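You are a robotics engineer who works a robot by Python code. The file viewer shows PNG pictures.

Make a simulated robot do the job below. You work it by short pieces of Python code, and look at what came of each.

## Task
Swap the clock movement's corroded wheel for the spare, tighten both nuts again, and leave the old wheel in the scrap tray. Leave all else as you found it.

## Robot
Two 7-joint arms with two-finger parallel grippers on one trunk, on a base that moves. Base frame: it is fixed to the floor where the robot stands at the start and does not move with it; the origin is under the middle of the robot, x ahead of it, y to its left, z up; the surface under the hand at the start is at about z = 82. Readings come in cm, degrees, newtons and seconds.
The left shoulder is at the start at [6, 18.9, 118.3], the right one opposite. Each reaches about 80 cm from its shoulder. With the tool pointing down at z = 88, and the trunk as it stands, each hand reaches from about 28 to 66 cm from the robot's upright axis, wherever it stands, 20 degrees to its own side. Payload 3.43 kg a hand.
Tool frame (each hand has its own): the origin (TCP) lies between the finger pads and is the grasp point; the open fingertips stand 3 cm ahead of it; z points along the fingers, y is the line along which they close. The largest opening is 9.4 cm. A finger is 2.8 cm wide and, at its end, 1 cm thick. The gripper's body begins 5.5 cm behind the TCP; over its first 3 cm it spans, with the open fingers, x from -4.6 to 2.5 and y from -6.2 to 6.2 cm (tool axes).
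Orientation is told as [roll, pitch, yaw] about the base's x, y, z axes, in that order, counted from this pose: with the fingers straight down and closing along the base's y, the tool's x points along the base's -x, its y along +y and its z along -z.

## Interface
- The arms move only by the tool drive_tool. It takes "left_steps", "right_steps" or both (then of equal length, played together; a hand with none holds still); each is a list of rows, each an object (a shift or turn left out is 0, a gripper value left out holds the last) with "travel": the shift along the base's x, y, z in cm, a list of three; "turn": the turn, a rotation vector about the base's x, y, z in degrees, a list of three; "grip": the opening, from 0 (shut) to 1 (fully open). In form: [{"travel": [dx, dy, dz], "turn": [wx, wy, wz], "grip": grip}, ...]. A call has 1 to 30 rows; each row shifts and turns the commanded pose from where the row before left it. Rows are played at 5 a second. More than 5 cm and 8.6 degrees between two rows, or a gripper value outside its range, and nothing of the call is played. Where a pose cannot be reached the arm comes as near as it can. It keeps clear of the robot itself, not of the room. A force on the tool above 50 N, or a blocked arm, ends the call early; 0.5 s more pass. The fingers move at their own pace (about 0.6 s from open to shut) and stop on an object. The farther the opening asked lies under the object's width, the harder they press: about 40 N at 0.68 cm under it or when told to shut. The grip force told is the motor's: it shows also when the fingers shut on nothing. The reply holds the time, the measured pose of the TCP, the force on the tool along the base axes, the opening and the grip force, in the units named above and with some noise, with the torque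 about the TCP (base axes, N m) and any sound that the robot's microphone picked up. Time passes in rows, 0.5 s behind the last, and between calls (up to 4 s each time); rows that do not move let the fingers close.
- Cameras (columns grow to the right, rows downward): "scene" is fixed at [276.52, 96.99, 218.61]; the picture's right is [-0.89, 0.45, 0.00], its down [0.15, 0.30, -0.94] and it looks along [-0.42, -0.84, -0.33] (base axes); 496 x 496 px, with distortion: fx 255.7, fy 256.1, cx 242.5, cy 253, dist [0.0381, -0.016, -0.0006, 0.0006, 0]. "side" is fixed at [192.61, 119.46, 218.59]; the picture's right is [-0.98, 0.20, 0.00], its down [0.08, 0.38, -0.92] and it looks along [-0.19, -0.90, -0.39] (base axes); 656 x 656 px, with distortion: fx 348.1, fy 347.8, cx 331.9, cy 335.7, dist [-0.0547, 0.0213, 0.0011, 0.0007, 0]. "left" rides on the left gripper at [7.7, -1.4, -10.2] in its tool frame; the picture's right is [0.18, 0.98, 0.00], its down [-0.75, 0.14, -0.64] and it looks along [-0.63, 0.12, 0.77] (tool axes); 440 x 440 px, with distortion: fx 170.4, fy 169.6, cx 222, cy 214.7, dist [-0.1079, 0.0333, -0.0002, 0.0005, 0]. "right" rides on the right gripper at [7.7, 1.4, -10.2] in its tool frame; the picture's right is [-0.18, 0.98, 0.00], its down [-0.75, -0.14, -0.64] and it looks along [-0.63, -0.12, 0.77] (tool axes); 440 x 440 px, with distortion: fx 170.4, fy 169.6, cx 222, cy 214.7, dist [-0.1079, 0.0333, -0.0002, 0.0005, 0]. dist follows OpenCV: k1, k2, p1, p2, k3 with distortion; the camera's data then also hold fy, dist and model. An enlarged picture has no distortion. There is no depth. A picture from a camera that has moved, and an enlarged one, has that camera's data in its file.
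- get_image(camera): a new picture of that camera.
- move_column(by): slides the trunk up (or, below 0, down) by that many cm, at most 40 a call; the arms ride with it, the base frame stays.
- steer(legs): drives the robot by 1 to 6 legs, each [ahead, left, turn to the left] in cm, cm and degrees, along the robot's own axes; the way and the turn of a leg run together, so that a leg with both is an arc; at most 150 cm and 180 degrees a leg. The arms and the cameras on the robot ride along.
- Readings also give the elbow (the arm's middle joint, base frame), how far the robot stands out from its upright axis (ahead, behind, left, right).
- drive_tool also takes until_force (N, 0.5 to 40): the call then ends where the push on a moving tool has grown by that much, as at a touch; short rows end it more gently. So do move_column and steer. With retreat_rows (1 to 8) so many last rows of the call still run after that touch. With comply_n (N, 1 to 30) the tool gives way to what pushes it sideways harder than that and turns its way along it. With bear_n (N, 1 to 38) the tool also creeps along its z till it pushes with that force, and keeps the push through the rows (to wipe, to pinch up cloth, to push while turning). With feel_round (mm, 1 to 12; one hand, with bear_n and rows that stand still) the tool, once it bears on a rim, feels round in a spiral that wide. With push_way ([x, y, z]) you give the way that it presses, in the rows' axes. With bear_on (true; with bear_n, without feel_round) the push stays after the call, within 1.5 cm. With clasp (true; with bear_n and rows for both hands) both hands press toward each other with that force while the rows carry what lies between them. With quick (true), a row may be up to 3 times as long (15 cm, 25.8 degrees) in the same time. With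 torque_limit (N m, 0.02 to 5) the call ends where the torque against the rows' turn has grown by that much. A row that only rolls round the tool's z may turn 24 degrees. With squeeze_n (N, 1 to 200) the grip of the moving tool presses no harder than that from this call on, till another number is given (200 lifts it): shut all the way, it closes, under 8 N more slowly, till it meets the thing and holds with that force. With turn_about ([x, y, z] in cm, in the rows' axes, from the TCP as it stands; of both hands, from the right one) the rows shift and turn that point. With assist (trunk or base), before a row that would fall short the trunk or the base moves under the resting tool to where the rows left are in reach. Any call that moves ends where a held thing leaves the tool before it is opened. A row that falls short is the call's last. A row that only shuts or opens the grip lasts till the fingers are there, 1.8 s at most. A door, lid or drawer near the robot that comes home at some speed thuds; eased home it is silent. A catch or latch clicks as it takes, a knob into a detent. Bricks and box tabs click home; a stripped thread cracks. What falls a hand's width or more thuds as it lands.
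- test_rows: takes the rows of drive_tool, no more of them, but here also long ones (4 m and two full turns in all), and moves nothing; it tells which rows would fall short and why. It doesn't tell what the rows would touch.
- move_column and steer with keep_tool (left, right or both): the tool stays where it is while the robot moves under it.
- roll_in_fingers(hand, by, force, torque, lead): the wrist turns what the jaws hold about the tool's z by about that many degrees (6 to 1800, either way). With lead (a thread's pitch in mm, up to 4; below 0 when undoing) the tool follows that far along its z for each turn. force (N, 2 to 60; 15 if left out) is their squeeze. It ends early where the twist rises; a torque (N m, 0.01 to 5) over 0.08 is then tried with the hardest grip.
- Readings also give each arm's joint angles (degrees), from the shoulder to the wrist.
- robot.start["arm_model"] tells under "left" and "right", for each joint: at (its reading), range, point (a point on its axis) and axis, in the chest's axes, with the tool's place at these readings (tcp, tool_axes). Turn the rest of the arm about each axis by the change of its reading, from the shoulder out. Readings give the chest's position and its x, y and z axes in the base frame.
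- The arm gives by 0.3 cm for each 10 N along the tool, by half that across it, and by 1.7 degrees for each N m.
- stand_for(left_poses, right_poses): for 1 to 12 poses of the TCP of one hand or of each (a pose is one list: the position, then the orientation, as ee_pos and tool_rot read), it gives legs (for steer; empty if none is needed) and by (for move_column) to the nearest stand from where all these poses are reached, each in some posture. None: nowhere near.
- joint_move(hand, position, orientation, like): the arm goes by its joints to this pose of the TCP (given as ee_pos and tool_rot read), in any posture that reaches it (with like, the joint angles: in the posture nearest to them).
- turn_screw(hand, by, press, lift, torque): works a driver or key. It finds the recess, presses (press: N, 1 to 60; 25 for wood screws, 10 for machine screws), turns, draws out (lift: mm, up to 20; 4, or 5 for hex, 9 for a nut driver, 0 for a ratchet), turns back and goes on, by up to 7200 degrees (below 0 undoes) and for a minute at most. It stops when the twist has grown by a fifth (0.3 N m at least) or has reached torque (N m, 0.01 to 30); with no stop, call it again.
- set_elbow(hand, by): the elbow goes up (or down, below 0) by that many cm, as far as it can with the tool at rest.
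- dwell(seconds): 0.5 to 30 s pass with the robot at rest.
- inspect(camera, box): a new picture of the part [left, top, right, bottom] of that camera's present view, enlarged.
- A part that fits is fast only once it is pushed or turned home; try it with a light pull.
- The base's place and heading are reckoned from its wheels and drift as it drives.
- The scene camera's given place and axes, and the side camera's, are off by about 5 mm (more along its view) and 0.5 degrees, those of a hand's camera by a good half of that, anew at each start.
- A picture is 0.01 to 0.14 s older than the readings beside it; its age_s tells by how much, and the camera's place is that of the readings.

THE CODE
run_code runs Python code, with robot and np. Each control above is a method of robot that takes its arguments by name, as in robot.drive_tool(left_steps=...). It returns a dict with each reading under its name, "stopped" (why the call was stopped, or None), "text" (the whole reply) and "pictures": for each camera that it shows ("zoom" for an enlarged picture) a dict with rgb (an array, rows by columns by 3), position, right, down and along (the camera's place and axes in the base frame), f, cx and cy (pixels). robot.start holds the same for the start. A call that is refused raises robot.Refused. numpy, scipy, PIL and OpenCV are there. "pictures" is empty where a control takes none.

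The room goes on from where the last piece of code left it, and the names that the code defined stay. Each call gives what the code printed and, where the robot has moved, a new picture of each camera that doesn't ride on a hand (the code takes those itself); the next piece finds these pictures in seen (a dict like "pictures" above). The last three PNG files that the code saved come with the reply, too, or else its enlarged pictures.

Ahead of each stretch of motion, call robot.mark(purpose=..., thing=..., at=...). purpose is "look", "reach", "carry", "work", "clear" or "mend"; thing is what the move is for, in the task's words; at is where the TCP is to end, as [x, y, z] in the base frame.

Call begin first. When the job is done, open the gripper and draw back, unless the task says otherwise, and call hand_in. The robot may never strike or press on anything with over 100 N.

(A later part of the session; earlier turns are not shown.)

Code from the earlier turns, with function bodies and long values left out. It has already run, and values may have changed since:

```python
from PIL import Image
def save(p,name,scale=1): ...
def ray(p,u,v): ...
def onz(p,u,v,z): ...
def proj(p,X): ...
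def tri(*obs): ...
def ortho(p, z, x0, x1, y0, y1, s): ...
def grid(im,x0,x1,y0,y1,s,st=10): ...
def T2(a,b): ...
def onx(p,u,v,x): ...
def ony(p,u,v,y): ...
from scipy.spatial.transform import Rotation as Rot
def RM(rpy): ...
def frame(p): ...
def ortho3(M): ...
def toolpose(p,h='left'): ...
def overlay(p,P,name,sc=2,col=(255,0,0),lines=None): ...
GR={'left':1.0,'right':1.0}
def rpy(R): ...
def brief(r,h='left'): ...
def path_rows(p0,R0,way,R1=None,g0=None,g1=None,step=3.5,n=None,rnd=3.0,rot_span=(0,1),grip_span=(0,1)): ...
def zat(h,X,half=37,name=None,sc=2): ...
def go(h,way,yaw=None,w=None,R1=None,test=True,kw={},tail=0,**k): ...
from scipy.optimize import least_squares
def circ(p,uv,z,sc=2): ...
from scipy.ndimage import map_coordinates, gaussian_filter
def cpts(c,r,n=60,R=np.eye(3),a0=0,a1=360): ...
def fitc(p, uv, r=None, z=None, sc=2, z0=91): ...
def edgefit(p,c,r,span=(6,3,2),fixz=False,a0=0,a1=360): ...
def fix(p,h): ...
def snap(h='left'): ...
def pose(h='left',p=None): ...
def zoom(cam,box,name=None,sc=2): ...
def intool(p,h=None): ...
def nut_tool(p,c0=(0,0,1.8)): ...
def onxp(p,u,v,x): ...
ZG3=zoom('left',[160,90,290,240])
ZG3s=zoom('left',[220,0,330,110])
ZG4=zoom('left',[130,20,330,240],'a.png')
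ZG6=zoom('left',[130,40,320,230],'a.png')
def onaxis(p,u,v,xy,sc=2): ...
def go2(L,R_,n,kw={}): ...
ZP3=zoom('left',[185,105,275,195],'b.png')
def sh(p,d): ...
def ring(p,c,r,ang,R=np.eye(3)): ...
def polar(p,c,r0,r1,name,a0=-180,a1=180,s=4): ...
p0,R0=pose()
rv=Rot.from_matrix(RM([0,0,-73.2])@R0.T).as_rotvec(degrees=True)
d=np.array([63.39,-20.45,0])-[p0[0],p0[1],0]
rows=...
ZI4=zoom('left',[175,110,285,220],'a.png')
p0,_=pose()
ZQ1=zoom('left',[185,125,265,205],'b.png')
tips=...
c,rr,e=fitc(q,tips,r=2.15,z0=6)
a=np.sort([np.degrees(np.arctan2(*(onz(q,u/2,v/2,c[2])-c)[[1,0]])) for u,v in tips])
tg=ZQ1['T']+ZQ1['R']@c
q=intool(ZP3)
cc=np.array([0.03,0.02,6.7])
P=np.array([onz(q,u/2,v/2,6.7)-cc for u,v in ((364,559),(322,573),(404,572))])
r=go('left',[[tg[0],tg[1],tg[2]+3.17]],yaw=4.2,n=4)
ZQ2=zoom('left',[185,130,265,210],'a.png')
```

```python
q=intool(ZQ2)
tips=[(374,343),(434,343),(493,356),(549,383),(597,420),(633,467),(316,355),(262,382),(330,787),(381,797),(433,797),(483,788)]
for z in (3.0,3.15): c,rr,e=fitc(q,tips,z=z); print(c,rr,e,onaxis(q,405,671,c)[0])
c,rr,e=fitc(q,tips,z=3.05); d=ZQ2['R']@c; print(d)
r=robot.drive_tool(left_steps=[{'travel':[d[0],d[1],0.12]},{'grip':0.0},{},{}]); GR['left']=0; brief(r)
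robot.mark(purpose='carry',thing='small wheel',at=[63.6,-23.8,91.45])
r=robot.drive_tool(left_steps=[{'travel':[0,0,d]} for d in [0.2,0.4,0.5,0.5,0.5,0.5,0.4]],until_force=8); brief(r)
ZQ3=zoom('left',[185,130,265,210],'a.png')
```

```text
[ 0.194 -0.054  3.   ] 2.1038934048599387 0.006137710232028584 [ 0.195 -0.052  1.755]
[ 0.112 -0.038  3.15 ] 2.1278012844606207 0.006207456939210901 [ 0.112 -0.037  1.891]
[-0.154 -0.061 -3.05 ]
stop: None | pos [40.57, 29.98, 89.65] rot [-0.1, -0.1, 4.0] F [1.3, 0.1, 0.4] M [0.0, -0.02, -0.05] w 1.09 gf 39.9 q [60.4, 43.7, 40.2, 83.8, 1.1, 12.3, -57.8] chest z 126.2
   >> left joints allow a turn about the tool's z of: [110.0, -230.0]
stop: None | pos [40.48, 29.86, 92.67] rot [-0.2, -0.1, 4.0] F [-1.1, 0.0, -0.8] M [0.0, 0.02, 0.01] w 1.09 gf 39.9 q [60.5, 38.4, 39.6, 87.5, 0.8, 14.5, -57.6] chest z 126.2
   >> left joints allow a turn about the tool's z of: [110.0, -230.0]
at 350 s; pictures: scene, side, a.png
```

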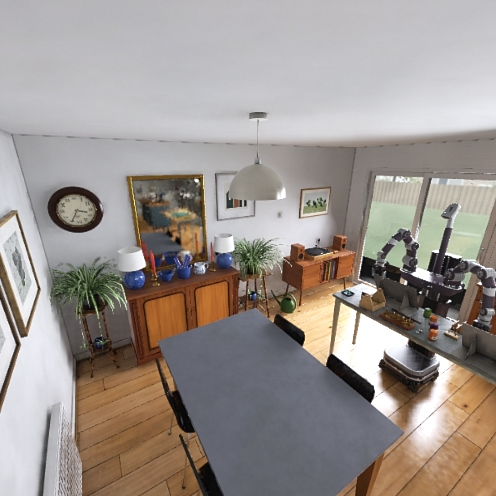

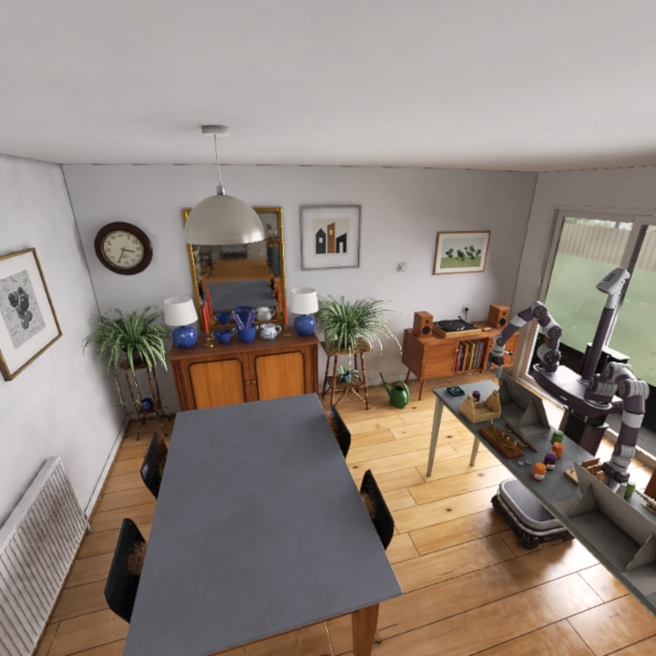

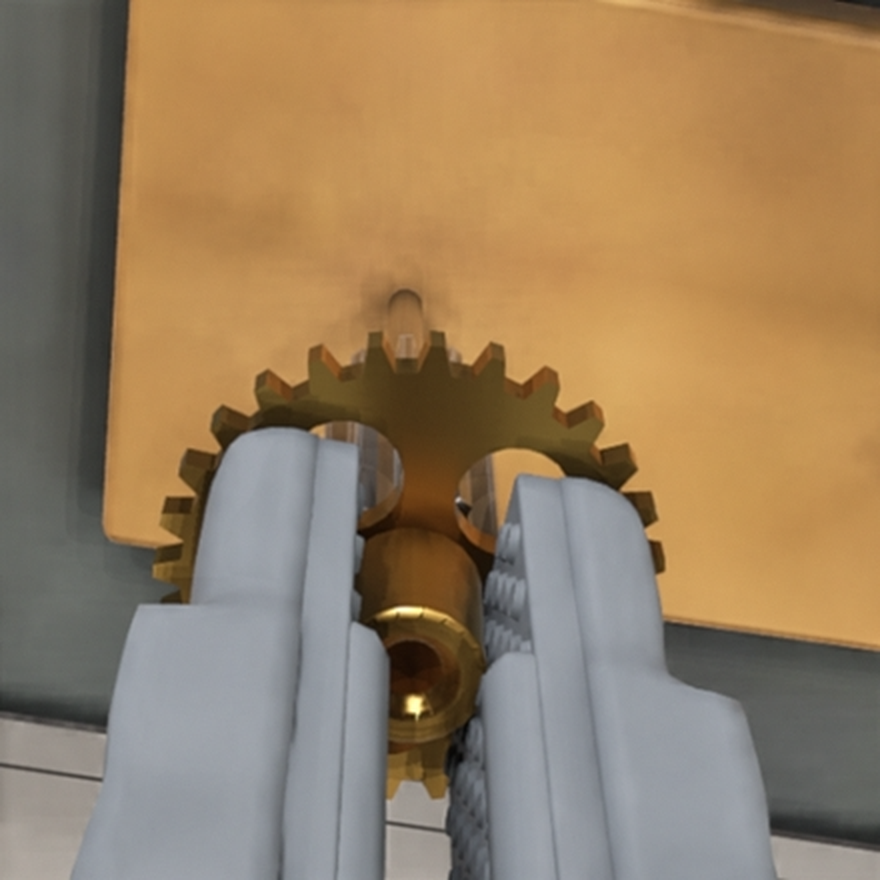

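```python
q=intool(ZQ3)
tips=[(376,347),(437,347),(496,359),(552,386),(599,423),(634,470),(657,519),(664,570),(318,359),(263,386),(217,425),(182,473),(163,525),(153,574),(436,799)]
for z in (3.0,3.1): c,rr,e=fitc(q,tips,z=z); print(c,rr,e,onaxis(q,412,676,c)[0])
for z in (6.4,6.55,6.7):
    P=np.array([onz(q,u/2,v/2,z)-c for u,v in ((405,336),(361,352),(453,351))]); print(z,np.linalg.norm(P[:,:2],axis=1),np.degrees(np.arctan2(P[:,1],P[:,0])))
W4T=c
c3=onz(ZI4,366/2,765/2,90.65); print(c3,onz(ZI4,541/2,427/2,90.65))
Image.fromarray(np.vstack([polar(ZI4,c3-[0,0,3.2],2.2,3.0,None,-180,0,7),polar(ZI4,c3-[0,0,3.2],2.2,3.0,None,0,180,7)])).save('a.png')
```

```text
[ 0.177 -0.016  3.   ] 2.096644627943174 0.010166708727642795 [0.181 0.005 1.721]
[ 0.121 -0.006  3.1  ] 2.112528299366985 0.010243729248306861 [0.125 0.016 1.812]
6.4 [0.877 0.852 0.843] [-12.899 -42.675  19.236]
6.55 [0.817 0.803 0.792] [-13.078 -45.232  21.681]
6.7 [0.758 0.755 0.744] [-13.286 -48.115  24.451]
[ 63.408 -20.528  90.65 ] [ 63.128 -16.807  90.65 ]
at 350 s; pictures: a.png
```

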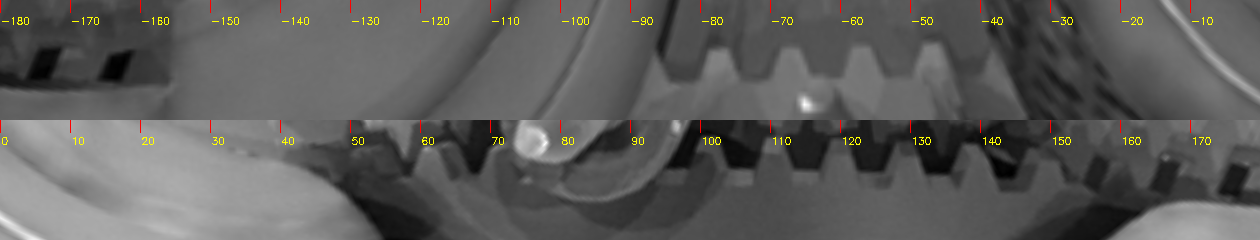

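```python
p0,_=pose()
r=go('left',[[p0[0],p0[1],101],[44,14,101.5],[61.5,-19,101.5],[63.66,-23.9,99.6]],yaw=-70,rnd=5,n=24,rot_span=(0.15,1))
ZJ1=zoom('left',[165,70,295,200],'a.png')
ZR8=zat('right',[63.5,-22,90],45,'b.png')
```

```text
stop: None | pos [63.73, -23.7, 99.43] rot [0.1, -0.3, -70.0] F [1.4, 0.8, -0.5] M [-0.04, 0.0, -0.01] w 1.09 gf 40.7 q [-28.4, 44.5, 25.5, 73.0, 0.3, 36.6, -42.3] chest z 126.22
   >> left joints allow a turn about the tool's z of: [130.0, -210.0]
   cam pose [ 63.615 -23.901  99.605] [  0.061  -0.25  -70.082]
at 356 s; pictures: scene, side, a.png, b.png
```

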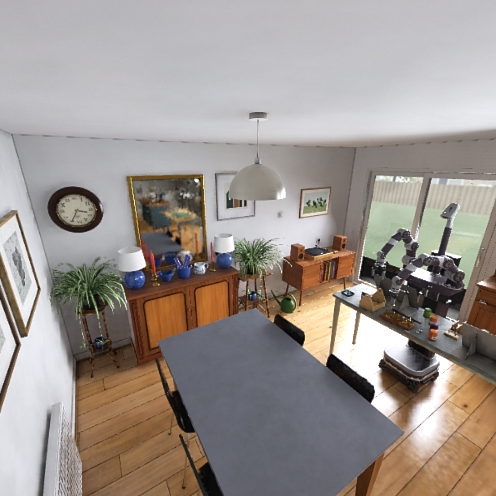

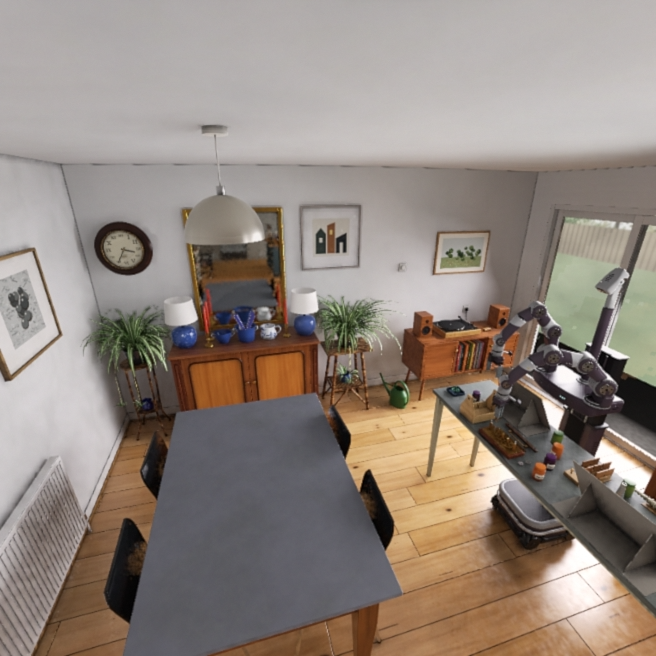

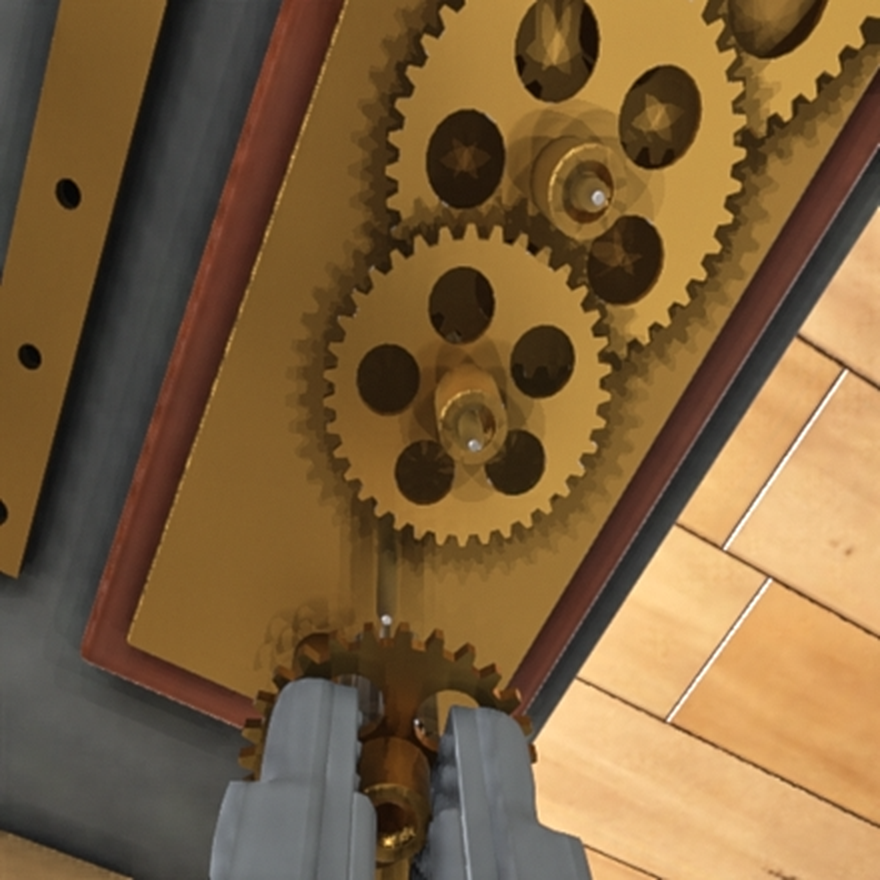

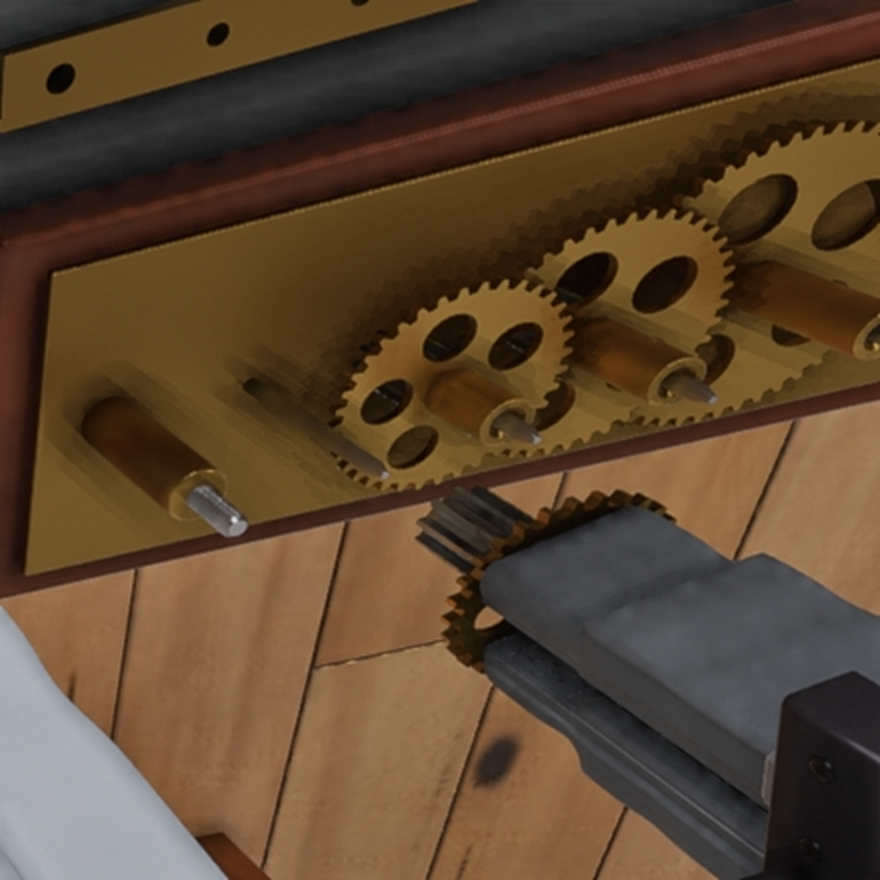

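```python
for z in (90.5,90.65,90.8,90.95):
    P=[onz(ZJ1,u/2,v/2,z) for u,v in ((598,198),(474,444),(386,621))]; print(z,P,np.linalg.norm(P[0]-P[1]),np.linalg.norm(P[1]-P[2]),P[2]-ZJ1['T']-ZJ1['R']@[0.12,0,6.6])
c3=onz(ZJ1,474/2,444/2,90.75)-[0,0,3.15]
Image.fromarray(np.vstack([polar(ZJ1,c3,2.2,3.0,None,-180,0,7),polar(ZJ1,c3,2.2,3.0,None,0,180,7)])).save('a.png')
print('dir',np.degrees(np.arctan2(*(P[2]-P[0])[[1,0]])))
```

```text
90.5 [array([ 63.087, -16.841,  90.5  ]), array([ 63.36 , -20.566,  90.5  ]), array([ 63.627, -23.944,  90.5  ])] 3.734112250566604 3.388979967068211 [ 0.037 -0.132 -2.505]
90.65 [array([ 63.061, -16.845,  90.65 ]), array([ 63.331, -20.54 ,  90.65 ]), array([ 63.597, -23.892,  90.65 ])] 3.705046920596752 3.3626010543857903 [ 0.007 -0.08  -2.355]
90.8 [array([ 63.035, -16.849,  90.8  ]), array([ 63.303, -20.515,  90.8  ]), array([ 63.567, -23.841,  90.8  ])] 3.675981590626903 3.336222141703374 [-0.024 -0.028 -2.205]
90.95 [array([ 63.009, -16.852,  90.95 ]), array([ 63.275, -20.49 ,  90.95 ]), array([ 63.536, -23.789,  90.95 ])] 3.6469162606570538 3.309843229020954 [-0.054  0.023 -2.055]
dir -85.64877800730649
at 356 s; pictures: a.png
```

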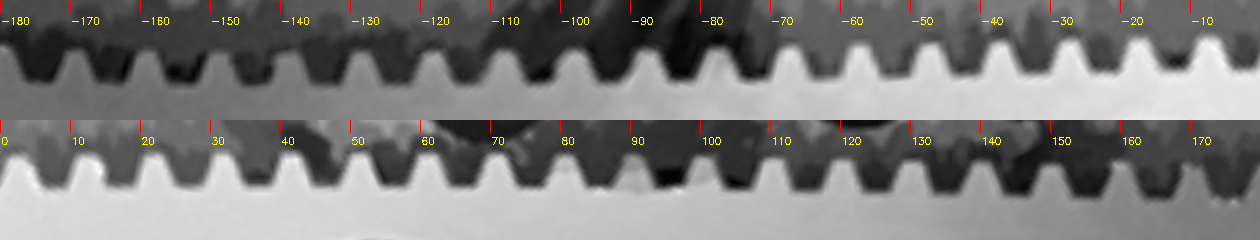

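```python
p0,R0=pose(); rv=Rot.from_matrix(RM([0,0,-70.6])@R0.T).as_rotvec(degrees=True); d=np.array([0.02,-0.05,0]); print(d,rv)
rows=[{'travel':list(d/3+[0,0,-z]),'turn':list(rv/3)} for z in (0.3,0.5,0.5)]+[{'travel':[0,0,-0.3]}]*5+[{'travel':[0,0,-0.5]}]*4+[{'travel':[0,0,-0.25]}]*4+[{'travel':[0,0,-0.45]}]*3+[{'travel':[0,0,-0.25]}]*6
r=robot.drive_tool(left_steps=rows,until_force=4); brief(r); print(pose()[0],rpy(pose()[1]))
ZJ2=zoom('left',[175,110,285,220],'a.png')
```

```text
[ 0.02 -0.05  0.  ] [ 0.215  0.142 -0.518]
stop: stopped in row 25 (left hand): the force on the tool changed by as much as was asked; the commanded pose now lies on the row's line, as far along as the tool got | pos [63.81, -23.96, 91.36] rot [0.1, 0.3, -70.6] F [0.0, 0.1, -0.2] M [0.0, 0.01, 0.02] w 1.09 gf 40.1 q [-28.7, 57.1, 26.2, 65.3, -0.5, 31.4, -41.7] chest z 126.22
   >> left joints allow a turn about the tool's z of: [130.0, -210.0]
   >> stopped in row 25 (left hand): the force on the tool changed by as much as was asked; the commanded pose now lies on the row's line, as far along as the tool got
[ 63.743 -23.969  91.52 ] [  0.143   0.247 -70.47 ]
at 361 s; pictures: scene, side, a.png
```

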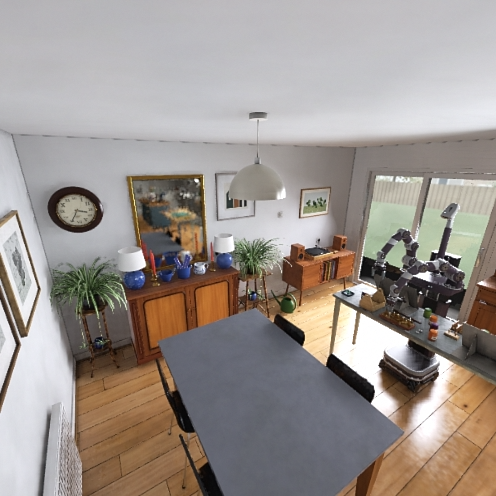

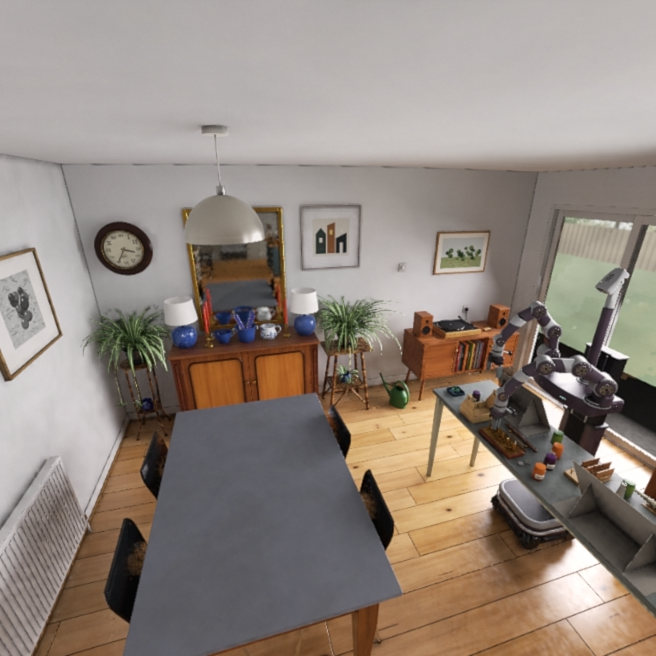

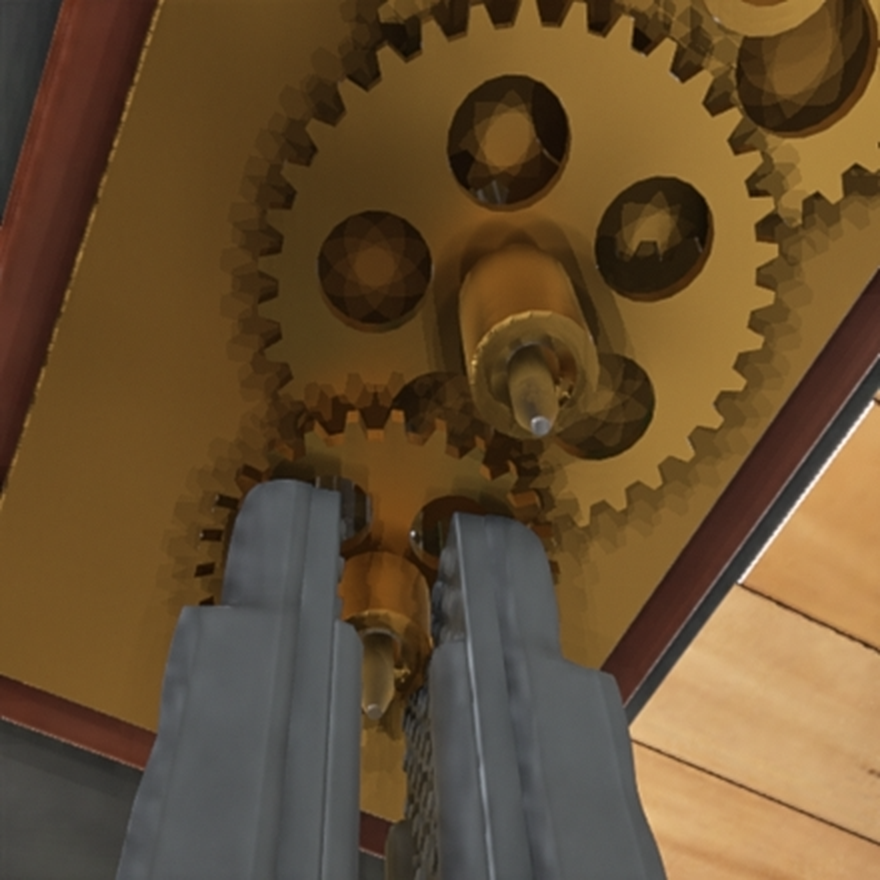

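```python
robot.mark(purpose='clear',thing='small wheel',at=[63.7,-23.9,91.4])
r=robot.drive_tool(left_steps=[{'grip':2.6/9.4}]); GR['left']=2.6/9.4; brief(r)
robot.mark(purpose='reach',thing='bridge',at=[54.84,-19.0,85.1])
p0,_=pose()
r=go('left',[[p0[0],p0[1],96.3],[54.82,-19.0,96.3],[54.82,-19.0,88.3]],yaw=-85.7,rnd=2.2,n=14,rot_span=(0.25,0.9))
ZH1=zoom('left',[130,40,320,230],'a.png')
ZH1b=zoom('left',[270,60,440,250],'b.png')
```

```text
stop: None | pos [63.68, -23.82, 91.45] rot [0.1, 0.3, -70.6] F [0.8, 0.0, -0.4] M [0.01, -0.01, -0.01] w 2.59 gf 0.0 q [-28.7, 56.9, 26.3, 65.4, -0.6, 31.4, -41.7] chest z 126.22
   >> left joints allow a turn about the tool's z of: [130.0, -210.0]
stop: None | pos [54.84, -18.89, 88.23] rot [-0.1, 0.0, -85.7] F [0.3, -0.7, 0.1] M [-0.03, 0.0, 0.0] w 2.59 gf 0.1 q [-28.2, 46.6, 39.9, 82.2, 0.2, 11.2, -58.0] chest z 126.22
   >> left joints allow a turn about the tool's z of: [110.0, -230.0]
   cam pose [ 54.851 -18.82   88.251] [  0.021  -0.152 -85.686]
at 365 s; pictures: scene, side, a.png, b.png
```

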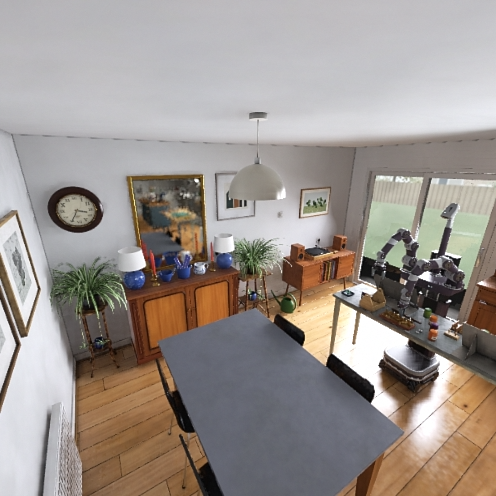

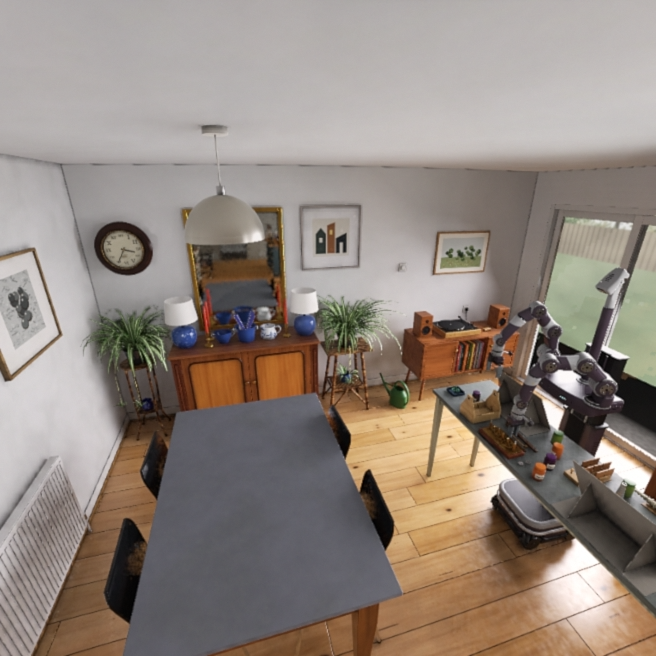

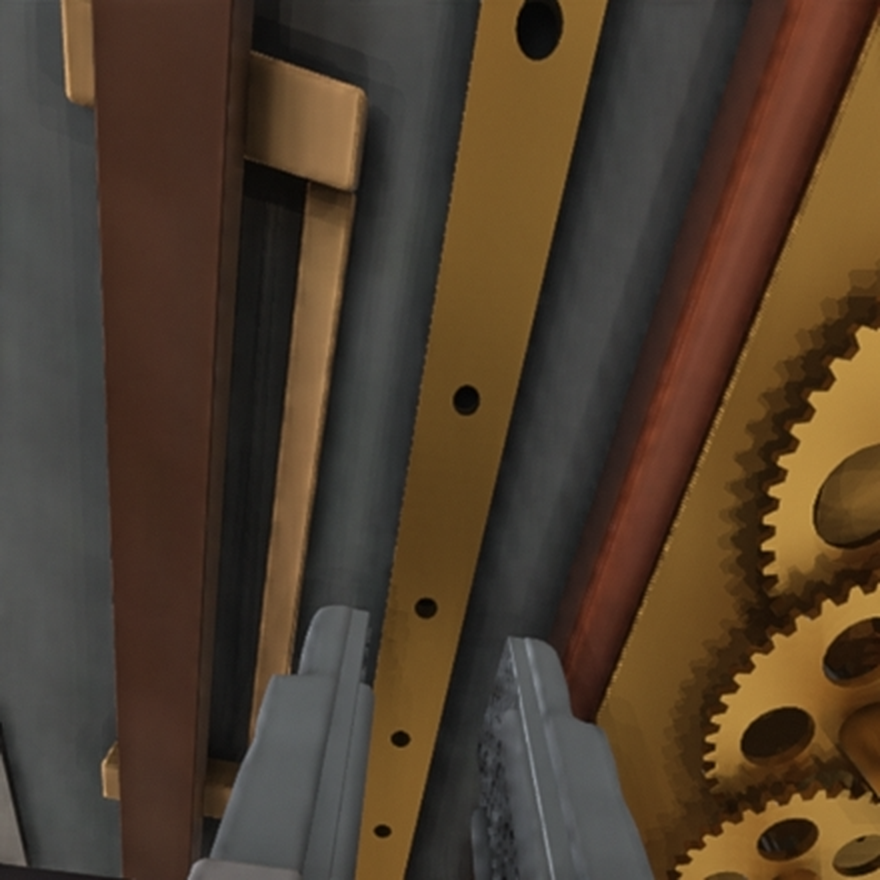

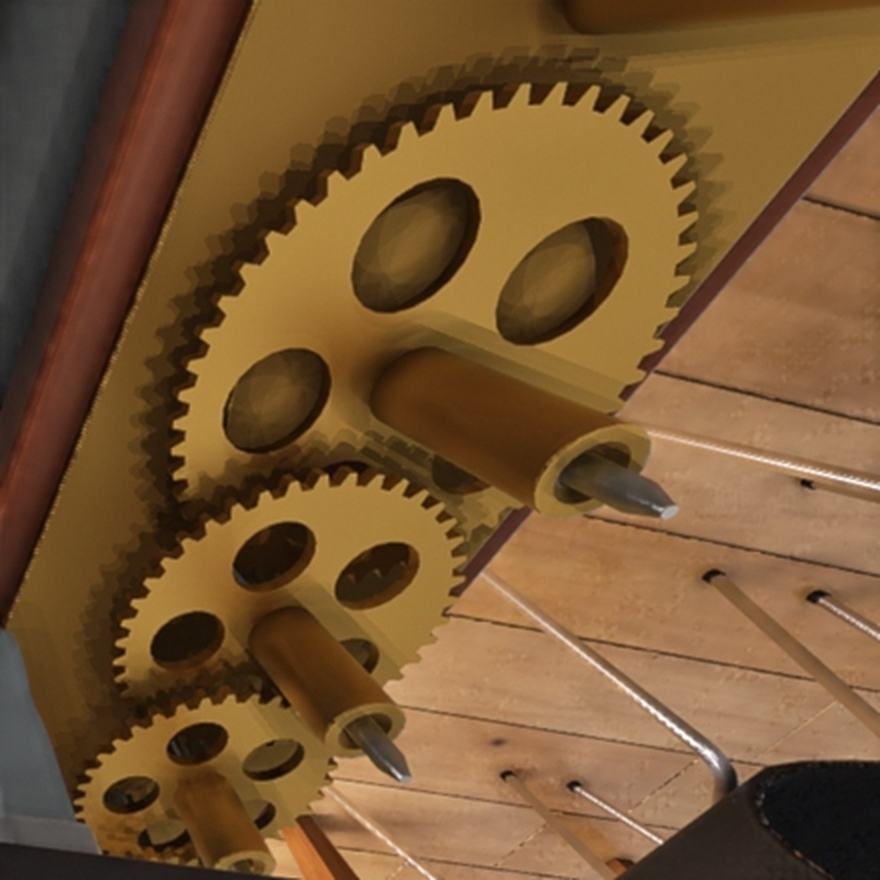

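```python
for z in (82.4,82.55):
    H=np.array([onz(ZH1,u/2,v/2,z) for u,v in ((540,29),(466,400),(426,608),(401,739),(382,831))]); print(z,H,np.linalg.norm(np.diff(H,axis=0),axis=1),np.degrees(np.arctan2(*(H[4]-H[0])[[1,0]])))
q=intool(ZG6)
for z in (2.3,2.45):
    Ht=np.array([onz(q,u/2,v/2,z) for u,v in ((484,432),(432,672),(402,815))]); print(Ht,np.linalg.norm(np.diff(Ht,axis=0),axis=1))
```

```text
82.4 [[ 54.017  -9.006  82.4  ]
 [ 54.377 -14.053  82.4  ]
 [ 54.723 -18.42   82.4  ]
 [ 55.025 -22.174  82.4  ]
 [ 55.252 -25.524  82.4  ]] [5.06  4.381 3.766 3.358] -85.72421242213731
82.55 [[ 54.007  -9.029  82.55 ]
 [ 54.363 -14.028  82.55 ]
 [ 54.705 -18.355  82.55 ]
 [ 55.005 -22.073  82.55 ]
 [ 55.23  -25.392  82.55 ]] [5.012 4.34  3.731 3.326] -85.72421242213731
[[ 5.014 -0.025  2.3  ]
 [ 0.714 -0.032  2.3  ]
 [-2.989 -0.017  2.3  ]] [4.3   3.703]
[[ 4.984 -0.009  2.45 ]
 [ 0.633 -0.016  2.45 ]
 [-3.114 -0.     2.45 ]] [4.351 3.747]
at 365 s; pictures: none, as the robot has not moved
```

```python
r=go('left',[[54.76,-19.01,86.5],[54.76,-19.01,85.07]],yaw=-85.7,n=7,rnd=1,kw=dict(until_force=4))
ZH2=zoom('left',[130,40,320,230],'a.png')
r=robot.drive_tool(left_steps=[{'grip':0.0},{},{}]); GR['left']=0; brief(r)
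ZH3=zoom('left',[130,40,320,230],'b.png')
```

```text
stop: None | pos [54.7, -19.2, 85.12] rot [0.0, 0.0, -85.7] F [-0.3, 0.2, -0.2] M [0.0, -0.01, 0.0] w 2.59 gf 0.1 q [-28.5, 52.7, 39.9, 77.7, 0.3, 9.5, -57.8] chest z 126.22
   >> left joints allow a turn about the tool's z of: [110.0, -230.0]
   cam pose [ 54.739 -19.203  85.17 ] [  0.069  -0.065 -85.681]
stop: None | pos [54.69, -19.24, 85.14] rot [-0.1, 0.1, -85.7] F [-0.1, 1.1, 0.3] M [-0.21, 0.04, -0.06] w 1.77 gf 39.8 q [-28.6, 52.7, 39.8, 77.7, 0.1, 9.7, -57.6] chest z 126.22
   >> left joints allow a turn about the tool's z of: [110.0, -230.0]
at 368 s; pictures: scene, side, a.png, b.png
```

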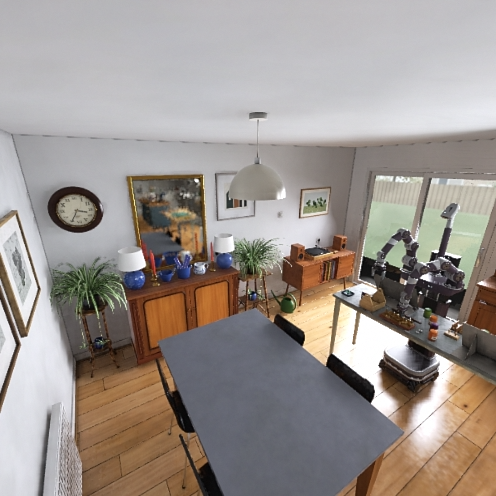

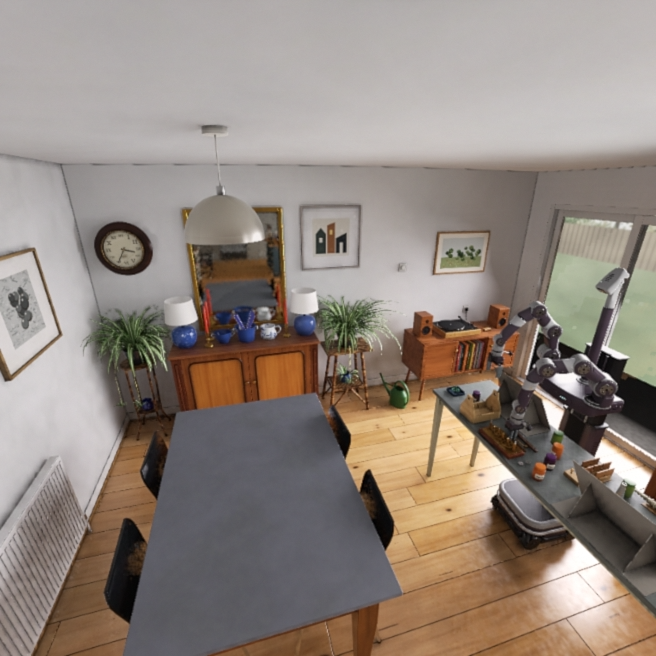

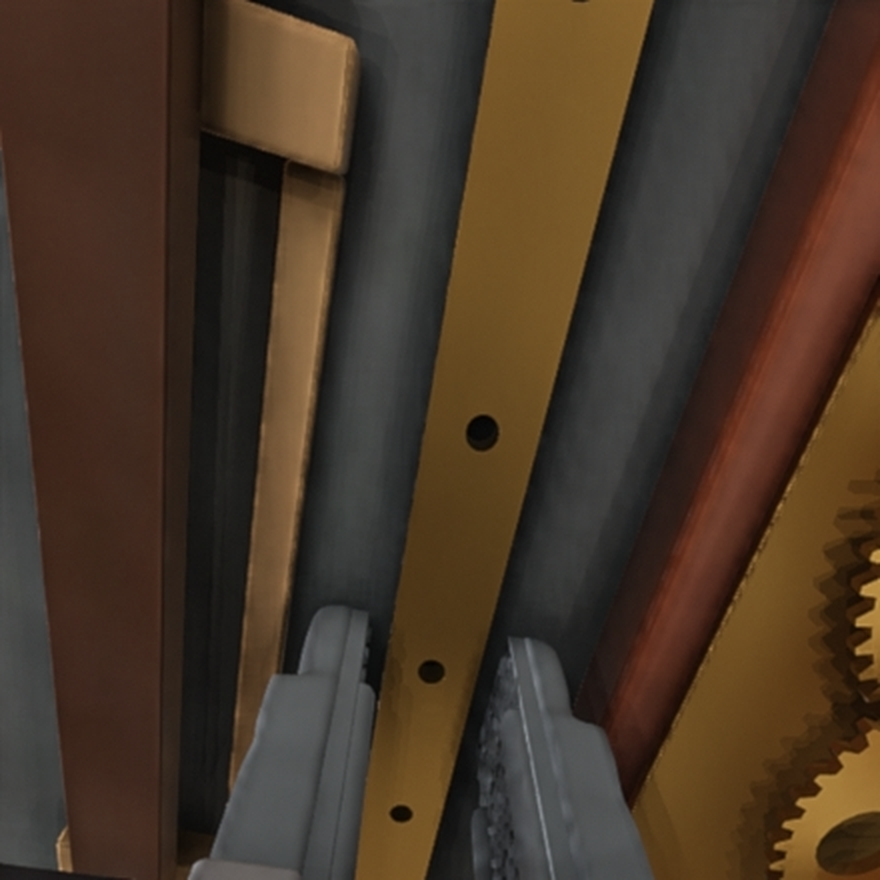

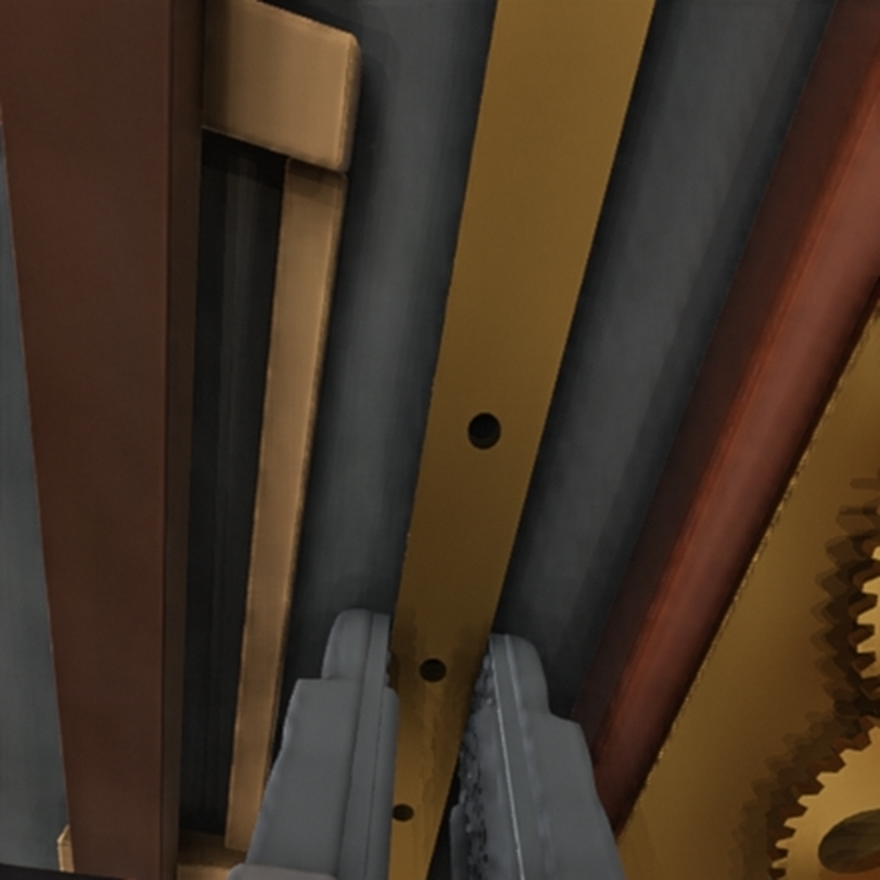

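```python
robot.mark(purpose='carry',thing='bridge',at=[63.14,-17.52,92.87])
p0,_=pose()
r=go('left',[[p0[0],p0[1],96.6],[63.14,-17.52,96.6],[63.14,-17.52,95.0]],yaw=-85.6,rnd=1.6,n=14)
ZK1=zoom('left',[130,20,330,240],'a.png')
ZK1s=zoom('left',[220,0,310,90],'b.png')
ZR9=zat('right',[63.3,-19,91],60,'c.png')
```

```text
stop: None | pos [63.24, -17.27, 94.83] rot [-0.1, 0.1, -85.7] F [-0.3, -0.5, -2.4] M [0.01, 0.01, -0.02] w 1.77 gf 39.7 q [-21.3, 45.7, 30.7, 75.7, 0.1, 27.8, -64.7] chest z 126.22
   >> left joints allow a turn about the tool's z of: [100.0, -230.0]
   cam pose [ 63.21  -17.358  94.777] [ -0.05    0.012 -85.579]
at 371 s; pictures: scene, side, a.png, b.png, c.png
```

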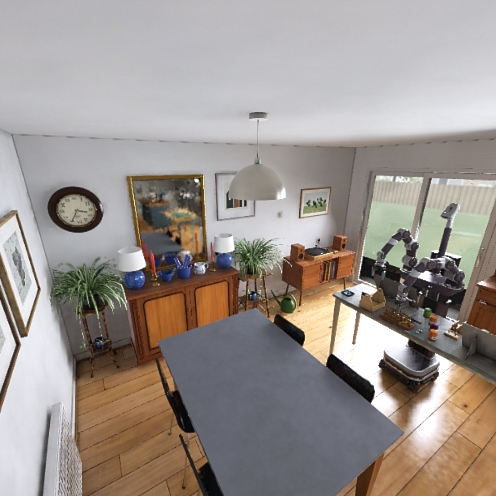

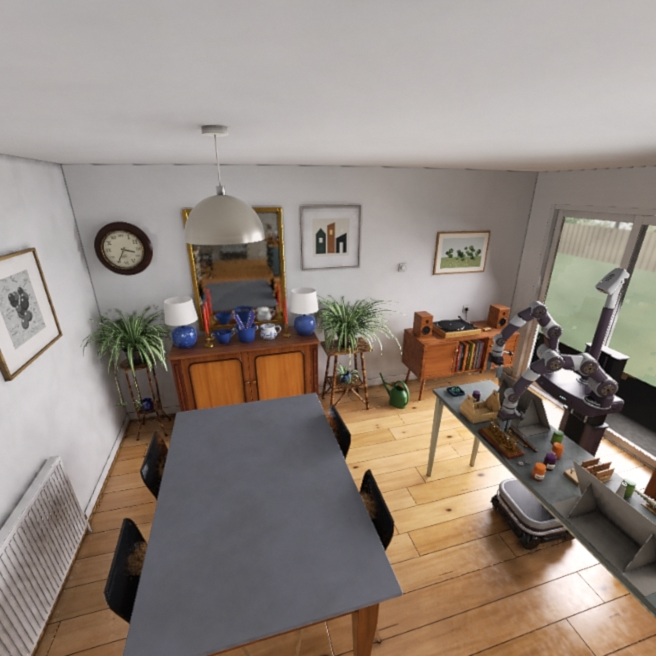

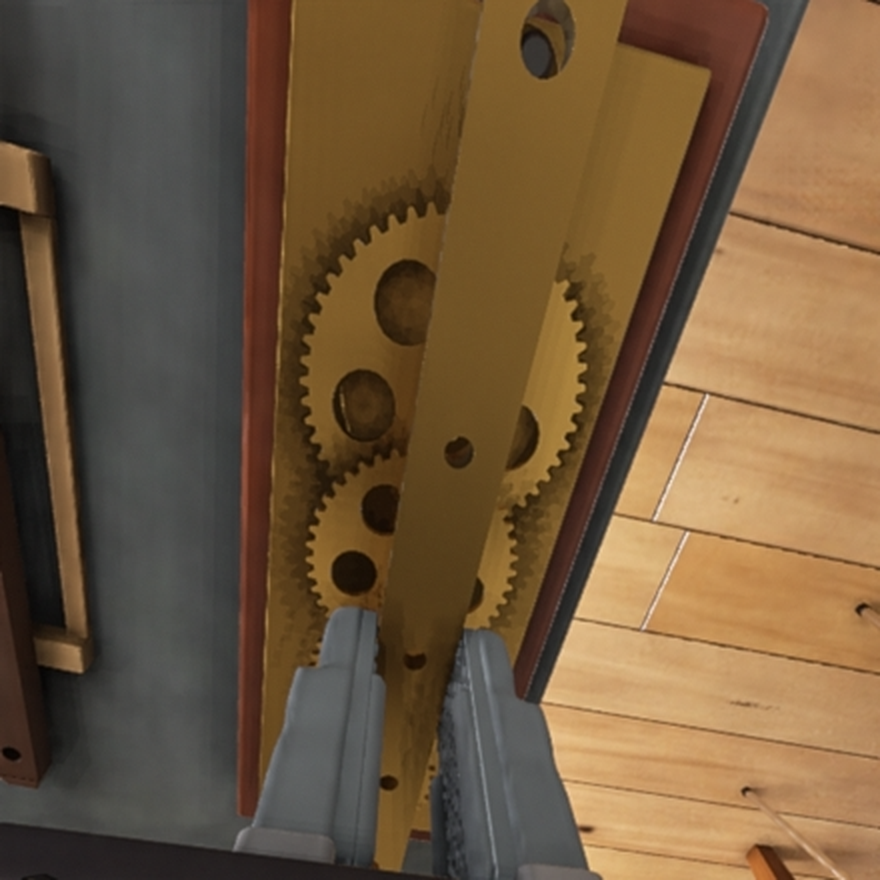

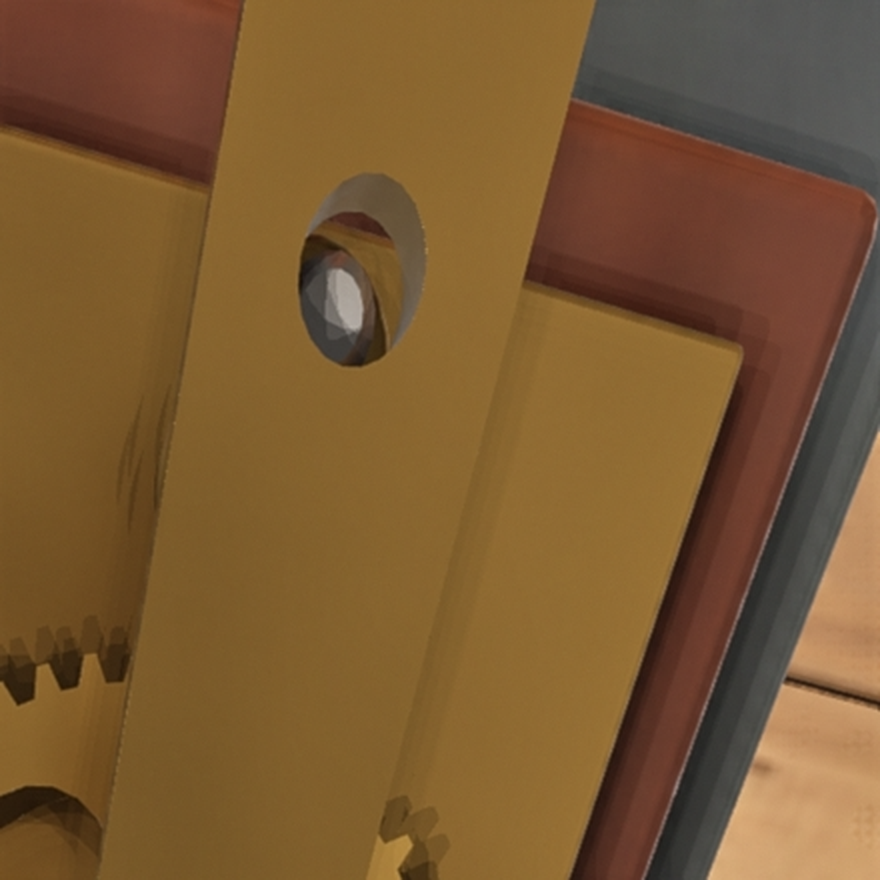

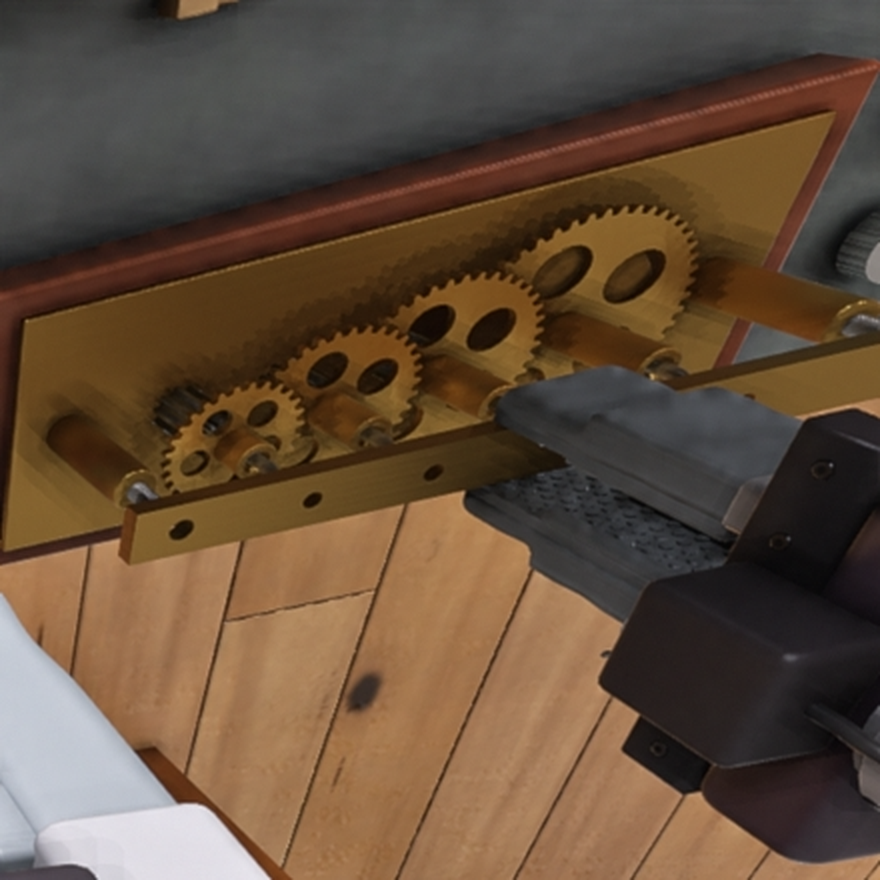

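```python
qa,qb=intool(ZG3s),intool(ZK1s); dz=1.95
print('stud seated',onz(qa,342/2,171/2,1.4),'now',onz(qb,336/2,303/2,1.4+dz),'hole now',onz(qb,362.5/2,270/2,2.42))
print('corner seated',onz(qa,697/2,238/2,8.1),'now',onz(qb,743/2,347/2,8.1+dz))
def line_y(q,z,y0,xs,span=0.35):
    g=gaussian_filter(np.asarray(q['rgb']).astype(float),(0.6,0.6,0)); out=[]
    for x in xs:
        ys=np.arange(y0-span,y0+span,0.005); U=np.array([proj(q,[x,y,z]) for y in ys])-0.5
        if U.min()<2 or U.max()>437: continue
        v=np.array([map_coordinates(g[...,k],[U[:,1],U[:,0]],order=1) for k in range(3)]); s=v[1]/(v[0]+1); i=np.abs(np.gradient(gaussian_filter(s,4))).argmax(); out.append((x,ys[i]))
    out=np.array(out); s=least_squares(lambda a:a[0]*out[:,0]+a[1]-out[:,1],[0,y0],loss='cauchy',f_scale=0.02).x
    return np.degrees(s[0]),s[1],len(out)
print('plate edge seated',line_y(intool(ZG3),8.1,-4.5,np.arange(-6,8,0.5)),'now',line_y(intool(ZK1),8.1+dz,-4.5,np.arange(-6,10,0.5)),'lifted',line_y(intool(ZG4),8.1+2.5,-4.5,np.arange(-6,10,0.5)))
q=intool(ZK1); H=np.array([onz(q,u/2,v/2,2.42) for u,v in ((547,38),(458.5,452),(415,660),(388.5,783))]); print('holes now',H)
q=intool(ZG3); print('pins seated',np.array([onz(q,u/2,v/2,2.15) for u,v in ((499,246),(429,563),(389,750))]))
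for nm,q,z,uv in (('seated',intool(ZG3),6.85,((349,187),(331,461))),('now',intool(ZK1),6.85+dz,((363,405),(353,572)))): print(nm,[onz(q,u/2,v/2,z) for u,v in uv])
```

```text
stud seated [10.075  0.059  1.4  ] now [10.071 -0.036  3.35 ] hole now [10.039 -0.02   2.42 ]
corner seated [11.82   4.571  8.1  ] now [11.79   4.442 10.05 ]
plate edge seated (np.float64(0.4014465174893065), np.float64(-4.563427829709126), 25) now (np.float64(0.13045855027544592), np.float64(-4.588479035216927), 32) lifted (np.float64(0.6049216335566187), np.float64(-4.537252475918265), 32)
holes now [[10.036 -0.028  2.42 ]
 [ 5.014 -0.025  2.42 ]
 [ 0.683 -0.     2.42 ]
 [-3.023  0.001  2.42 ]]
pins seated [[ 4.998 -0.006  2.15 ]
 [ 0.65  -0.024  2.15 ]
 [-3.077 -0.017  2.15 ]]
seated [array([ 4.443, -2.019,  6.85 ]), array([-0.141, -1.743,  6.85 ])]
now [array([ 4.395, -2.069,  8.8  ]), array([-0.106, -1.762,  8.8  ])]
at 371 s; pictures: none, as the robot has not moved
```

```python
rows=[{'travel':[-0.035,0.01,-0.15]}]+[{'travel':[0,0,-0.17]}]*13
r=robot.drive_tool(left_steps=rows,until_force=7); brief(r); print(pose()[0],rpy(pose()[1]))
ZK2=zoom('left',[160,90,290,240],'a.png'); ZK2s=zoom('left',[220,0,330,110],'b.png')
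ZR10=zat('right',[63.3,-19,91],60,'c.png')
```

```text
stop: stopped in row 14 (left hand): the force on the tool changed by as much as was asked; the commanded pose now lies on the row's line, as far along as the tool got | pos [63.22, -17.38, 92.86] rot [0.0, -0.1, -85.8] F [0.1, -1.4, -1.0] M [0.07, 0.03, 0.0] w 1.77 gf 39.3 q [-21.2, 48.7, 31.0, 73.9, 0.3, 26.2, -65.1] chest z 126.22
   >> left joints allow a turn about the tool's z of: [100.0, -230.0]
   >> stopped in row 14 (left hand): the force on the tool changed by as much as was asked; the commanded pose now lies on the row's line, as far along as the tool got
[ 63.147 -17.346  92.943] [ -0.09    0.036 -85.626]
at 374 s; pictures: scene, side, a.png, b.png, c.png
```

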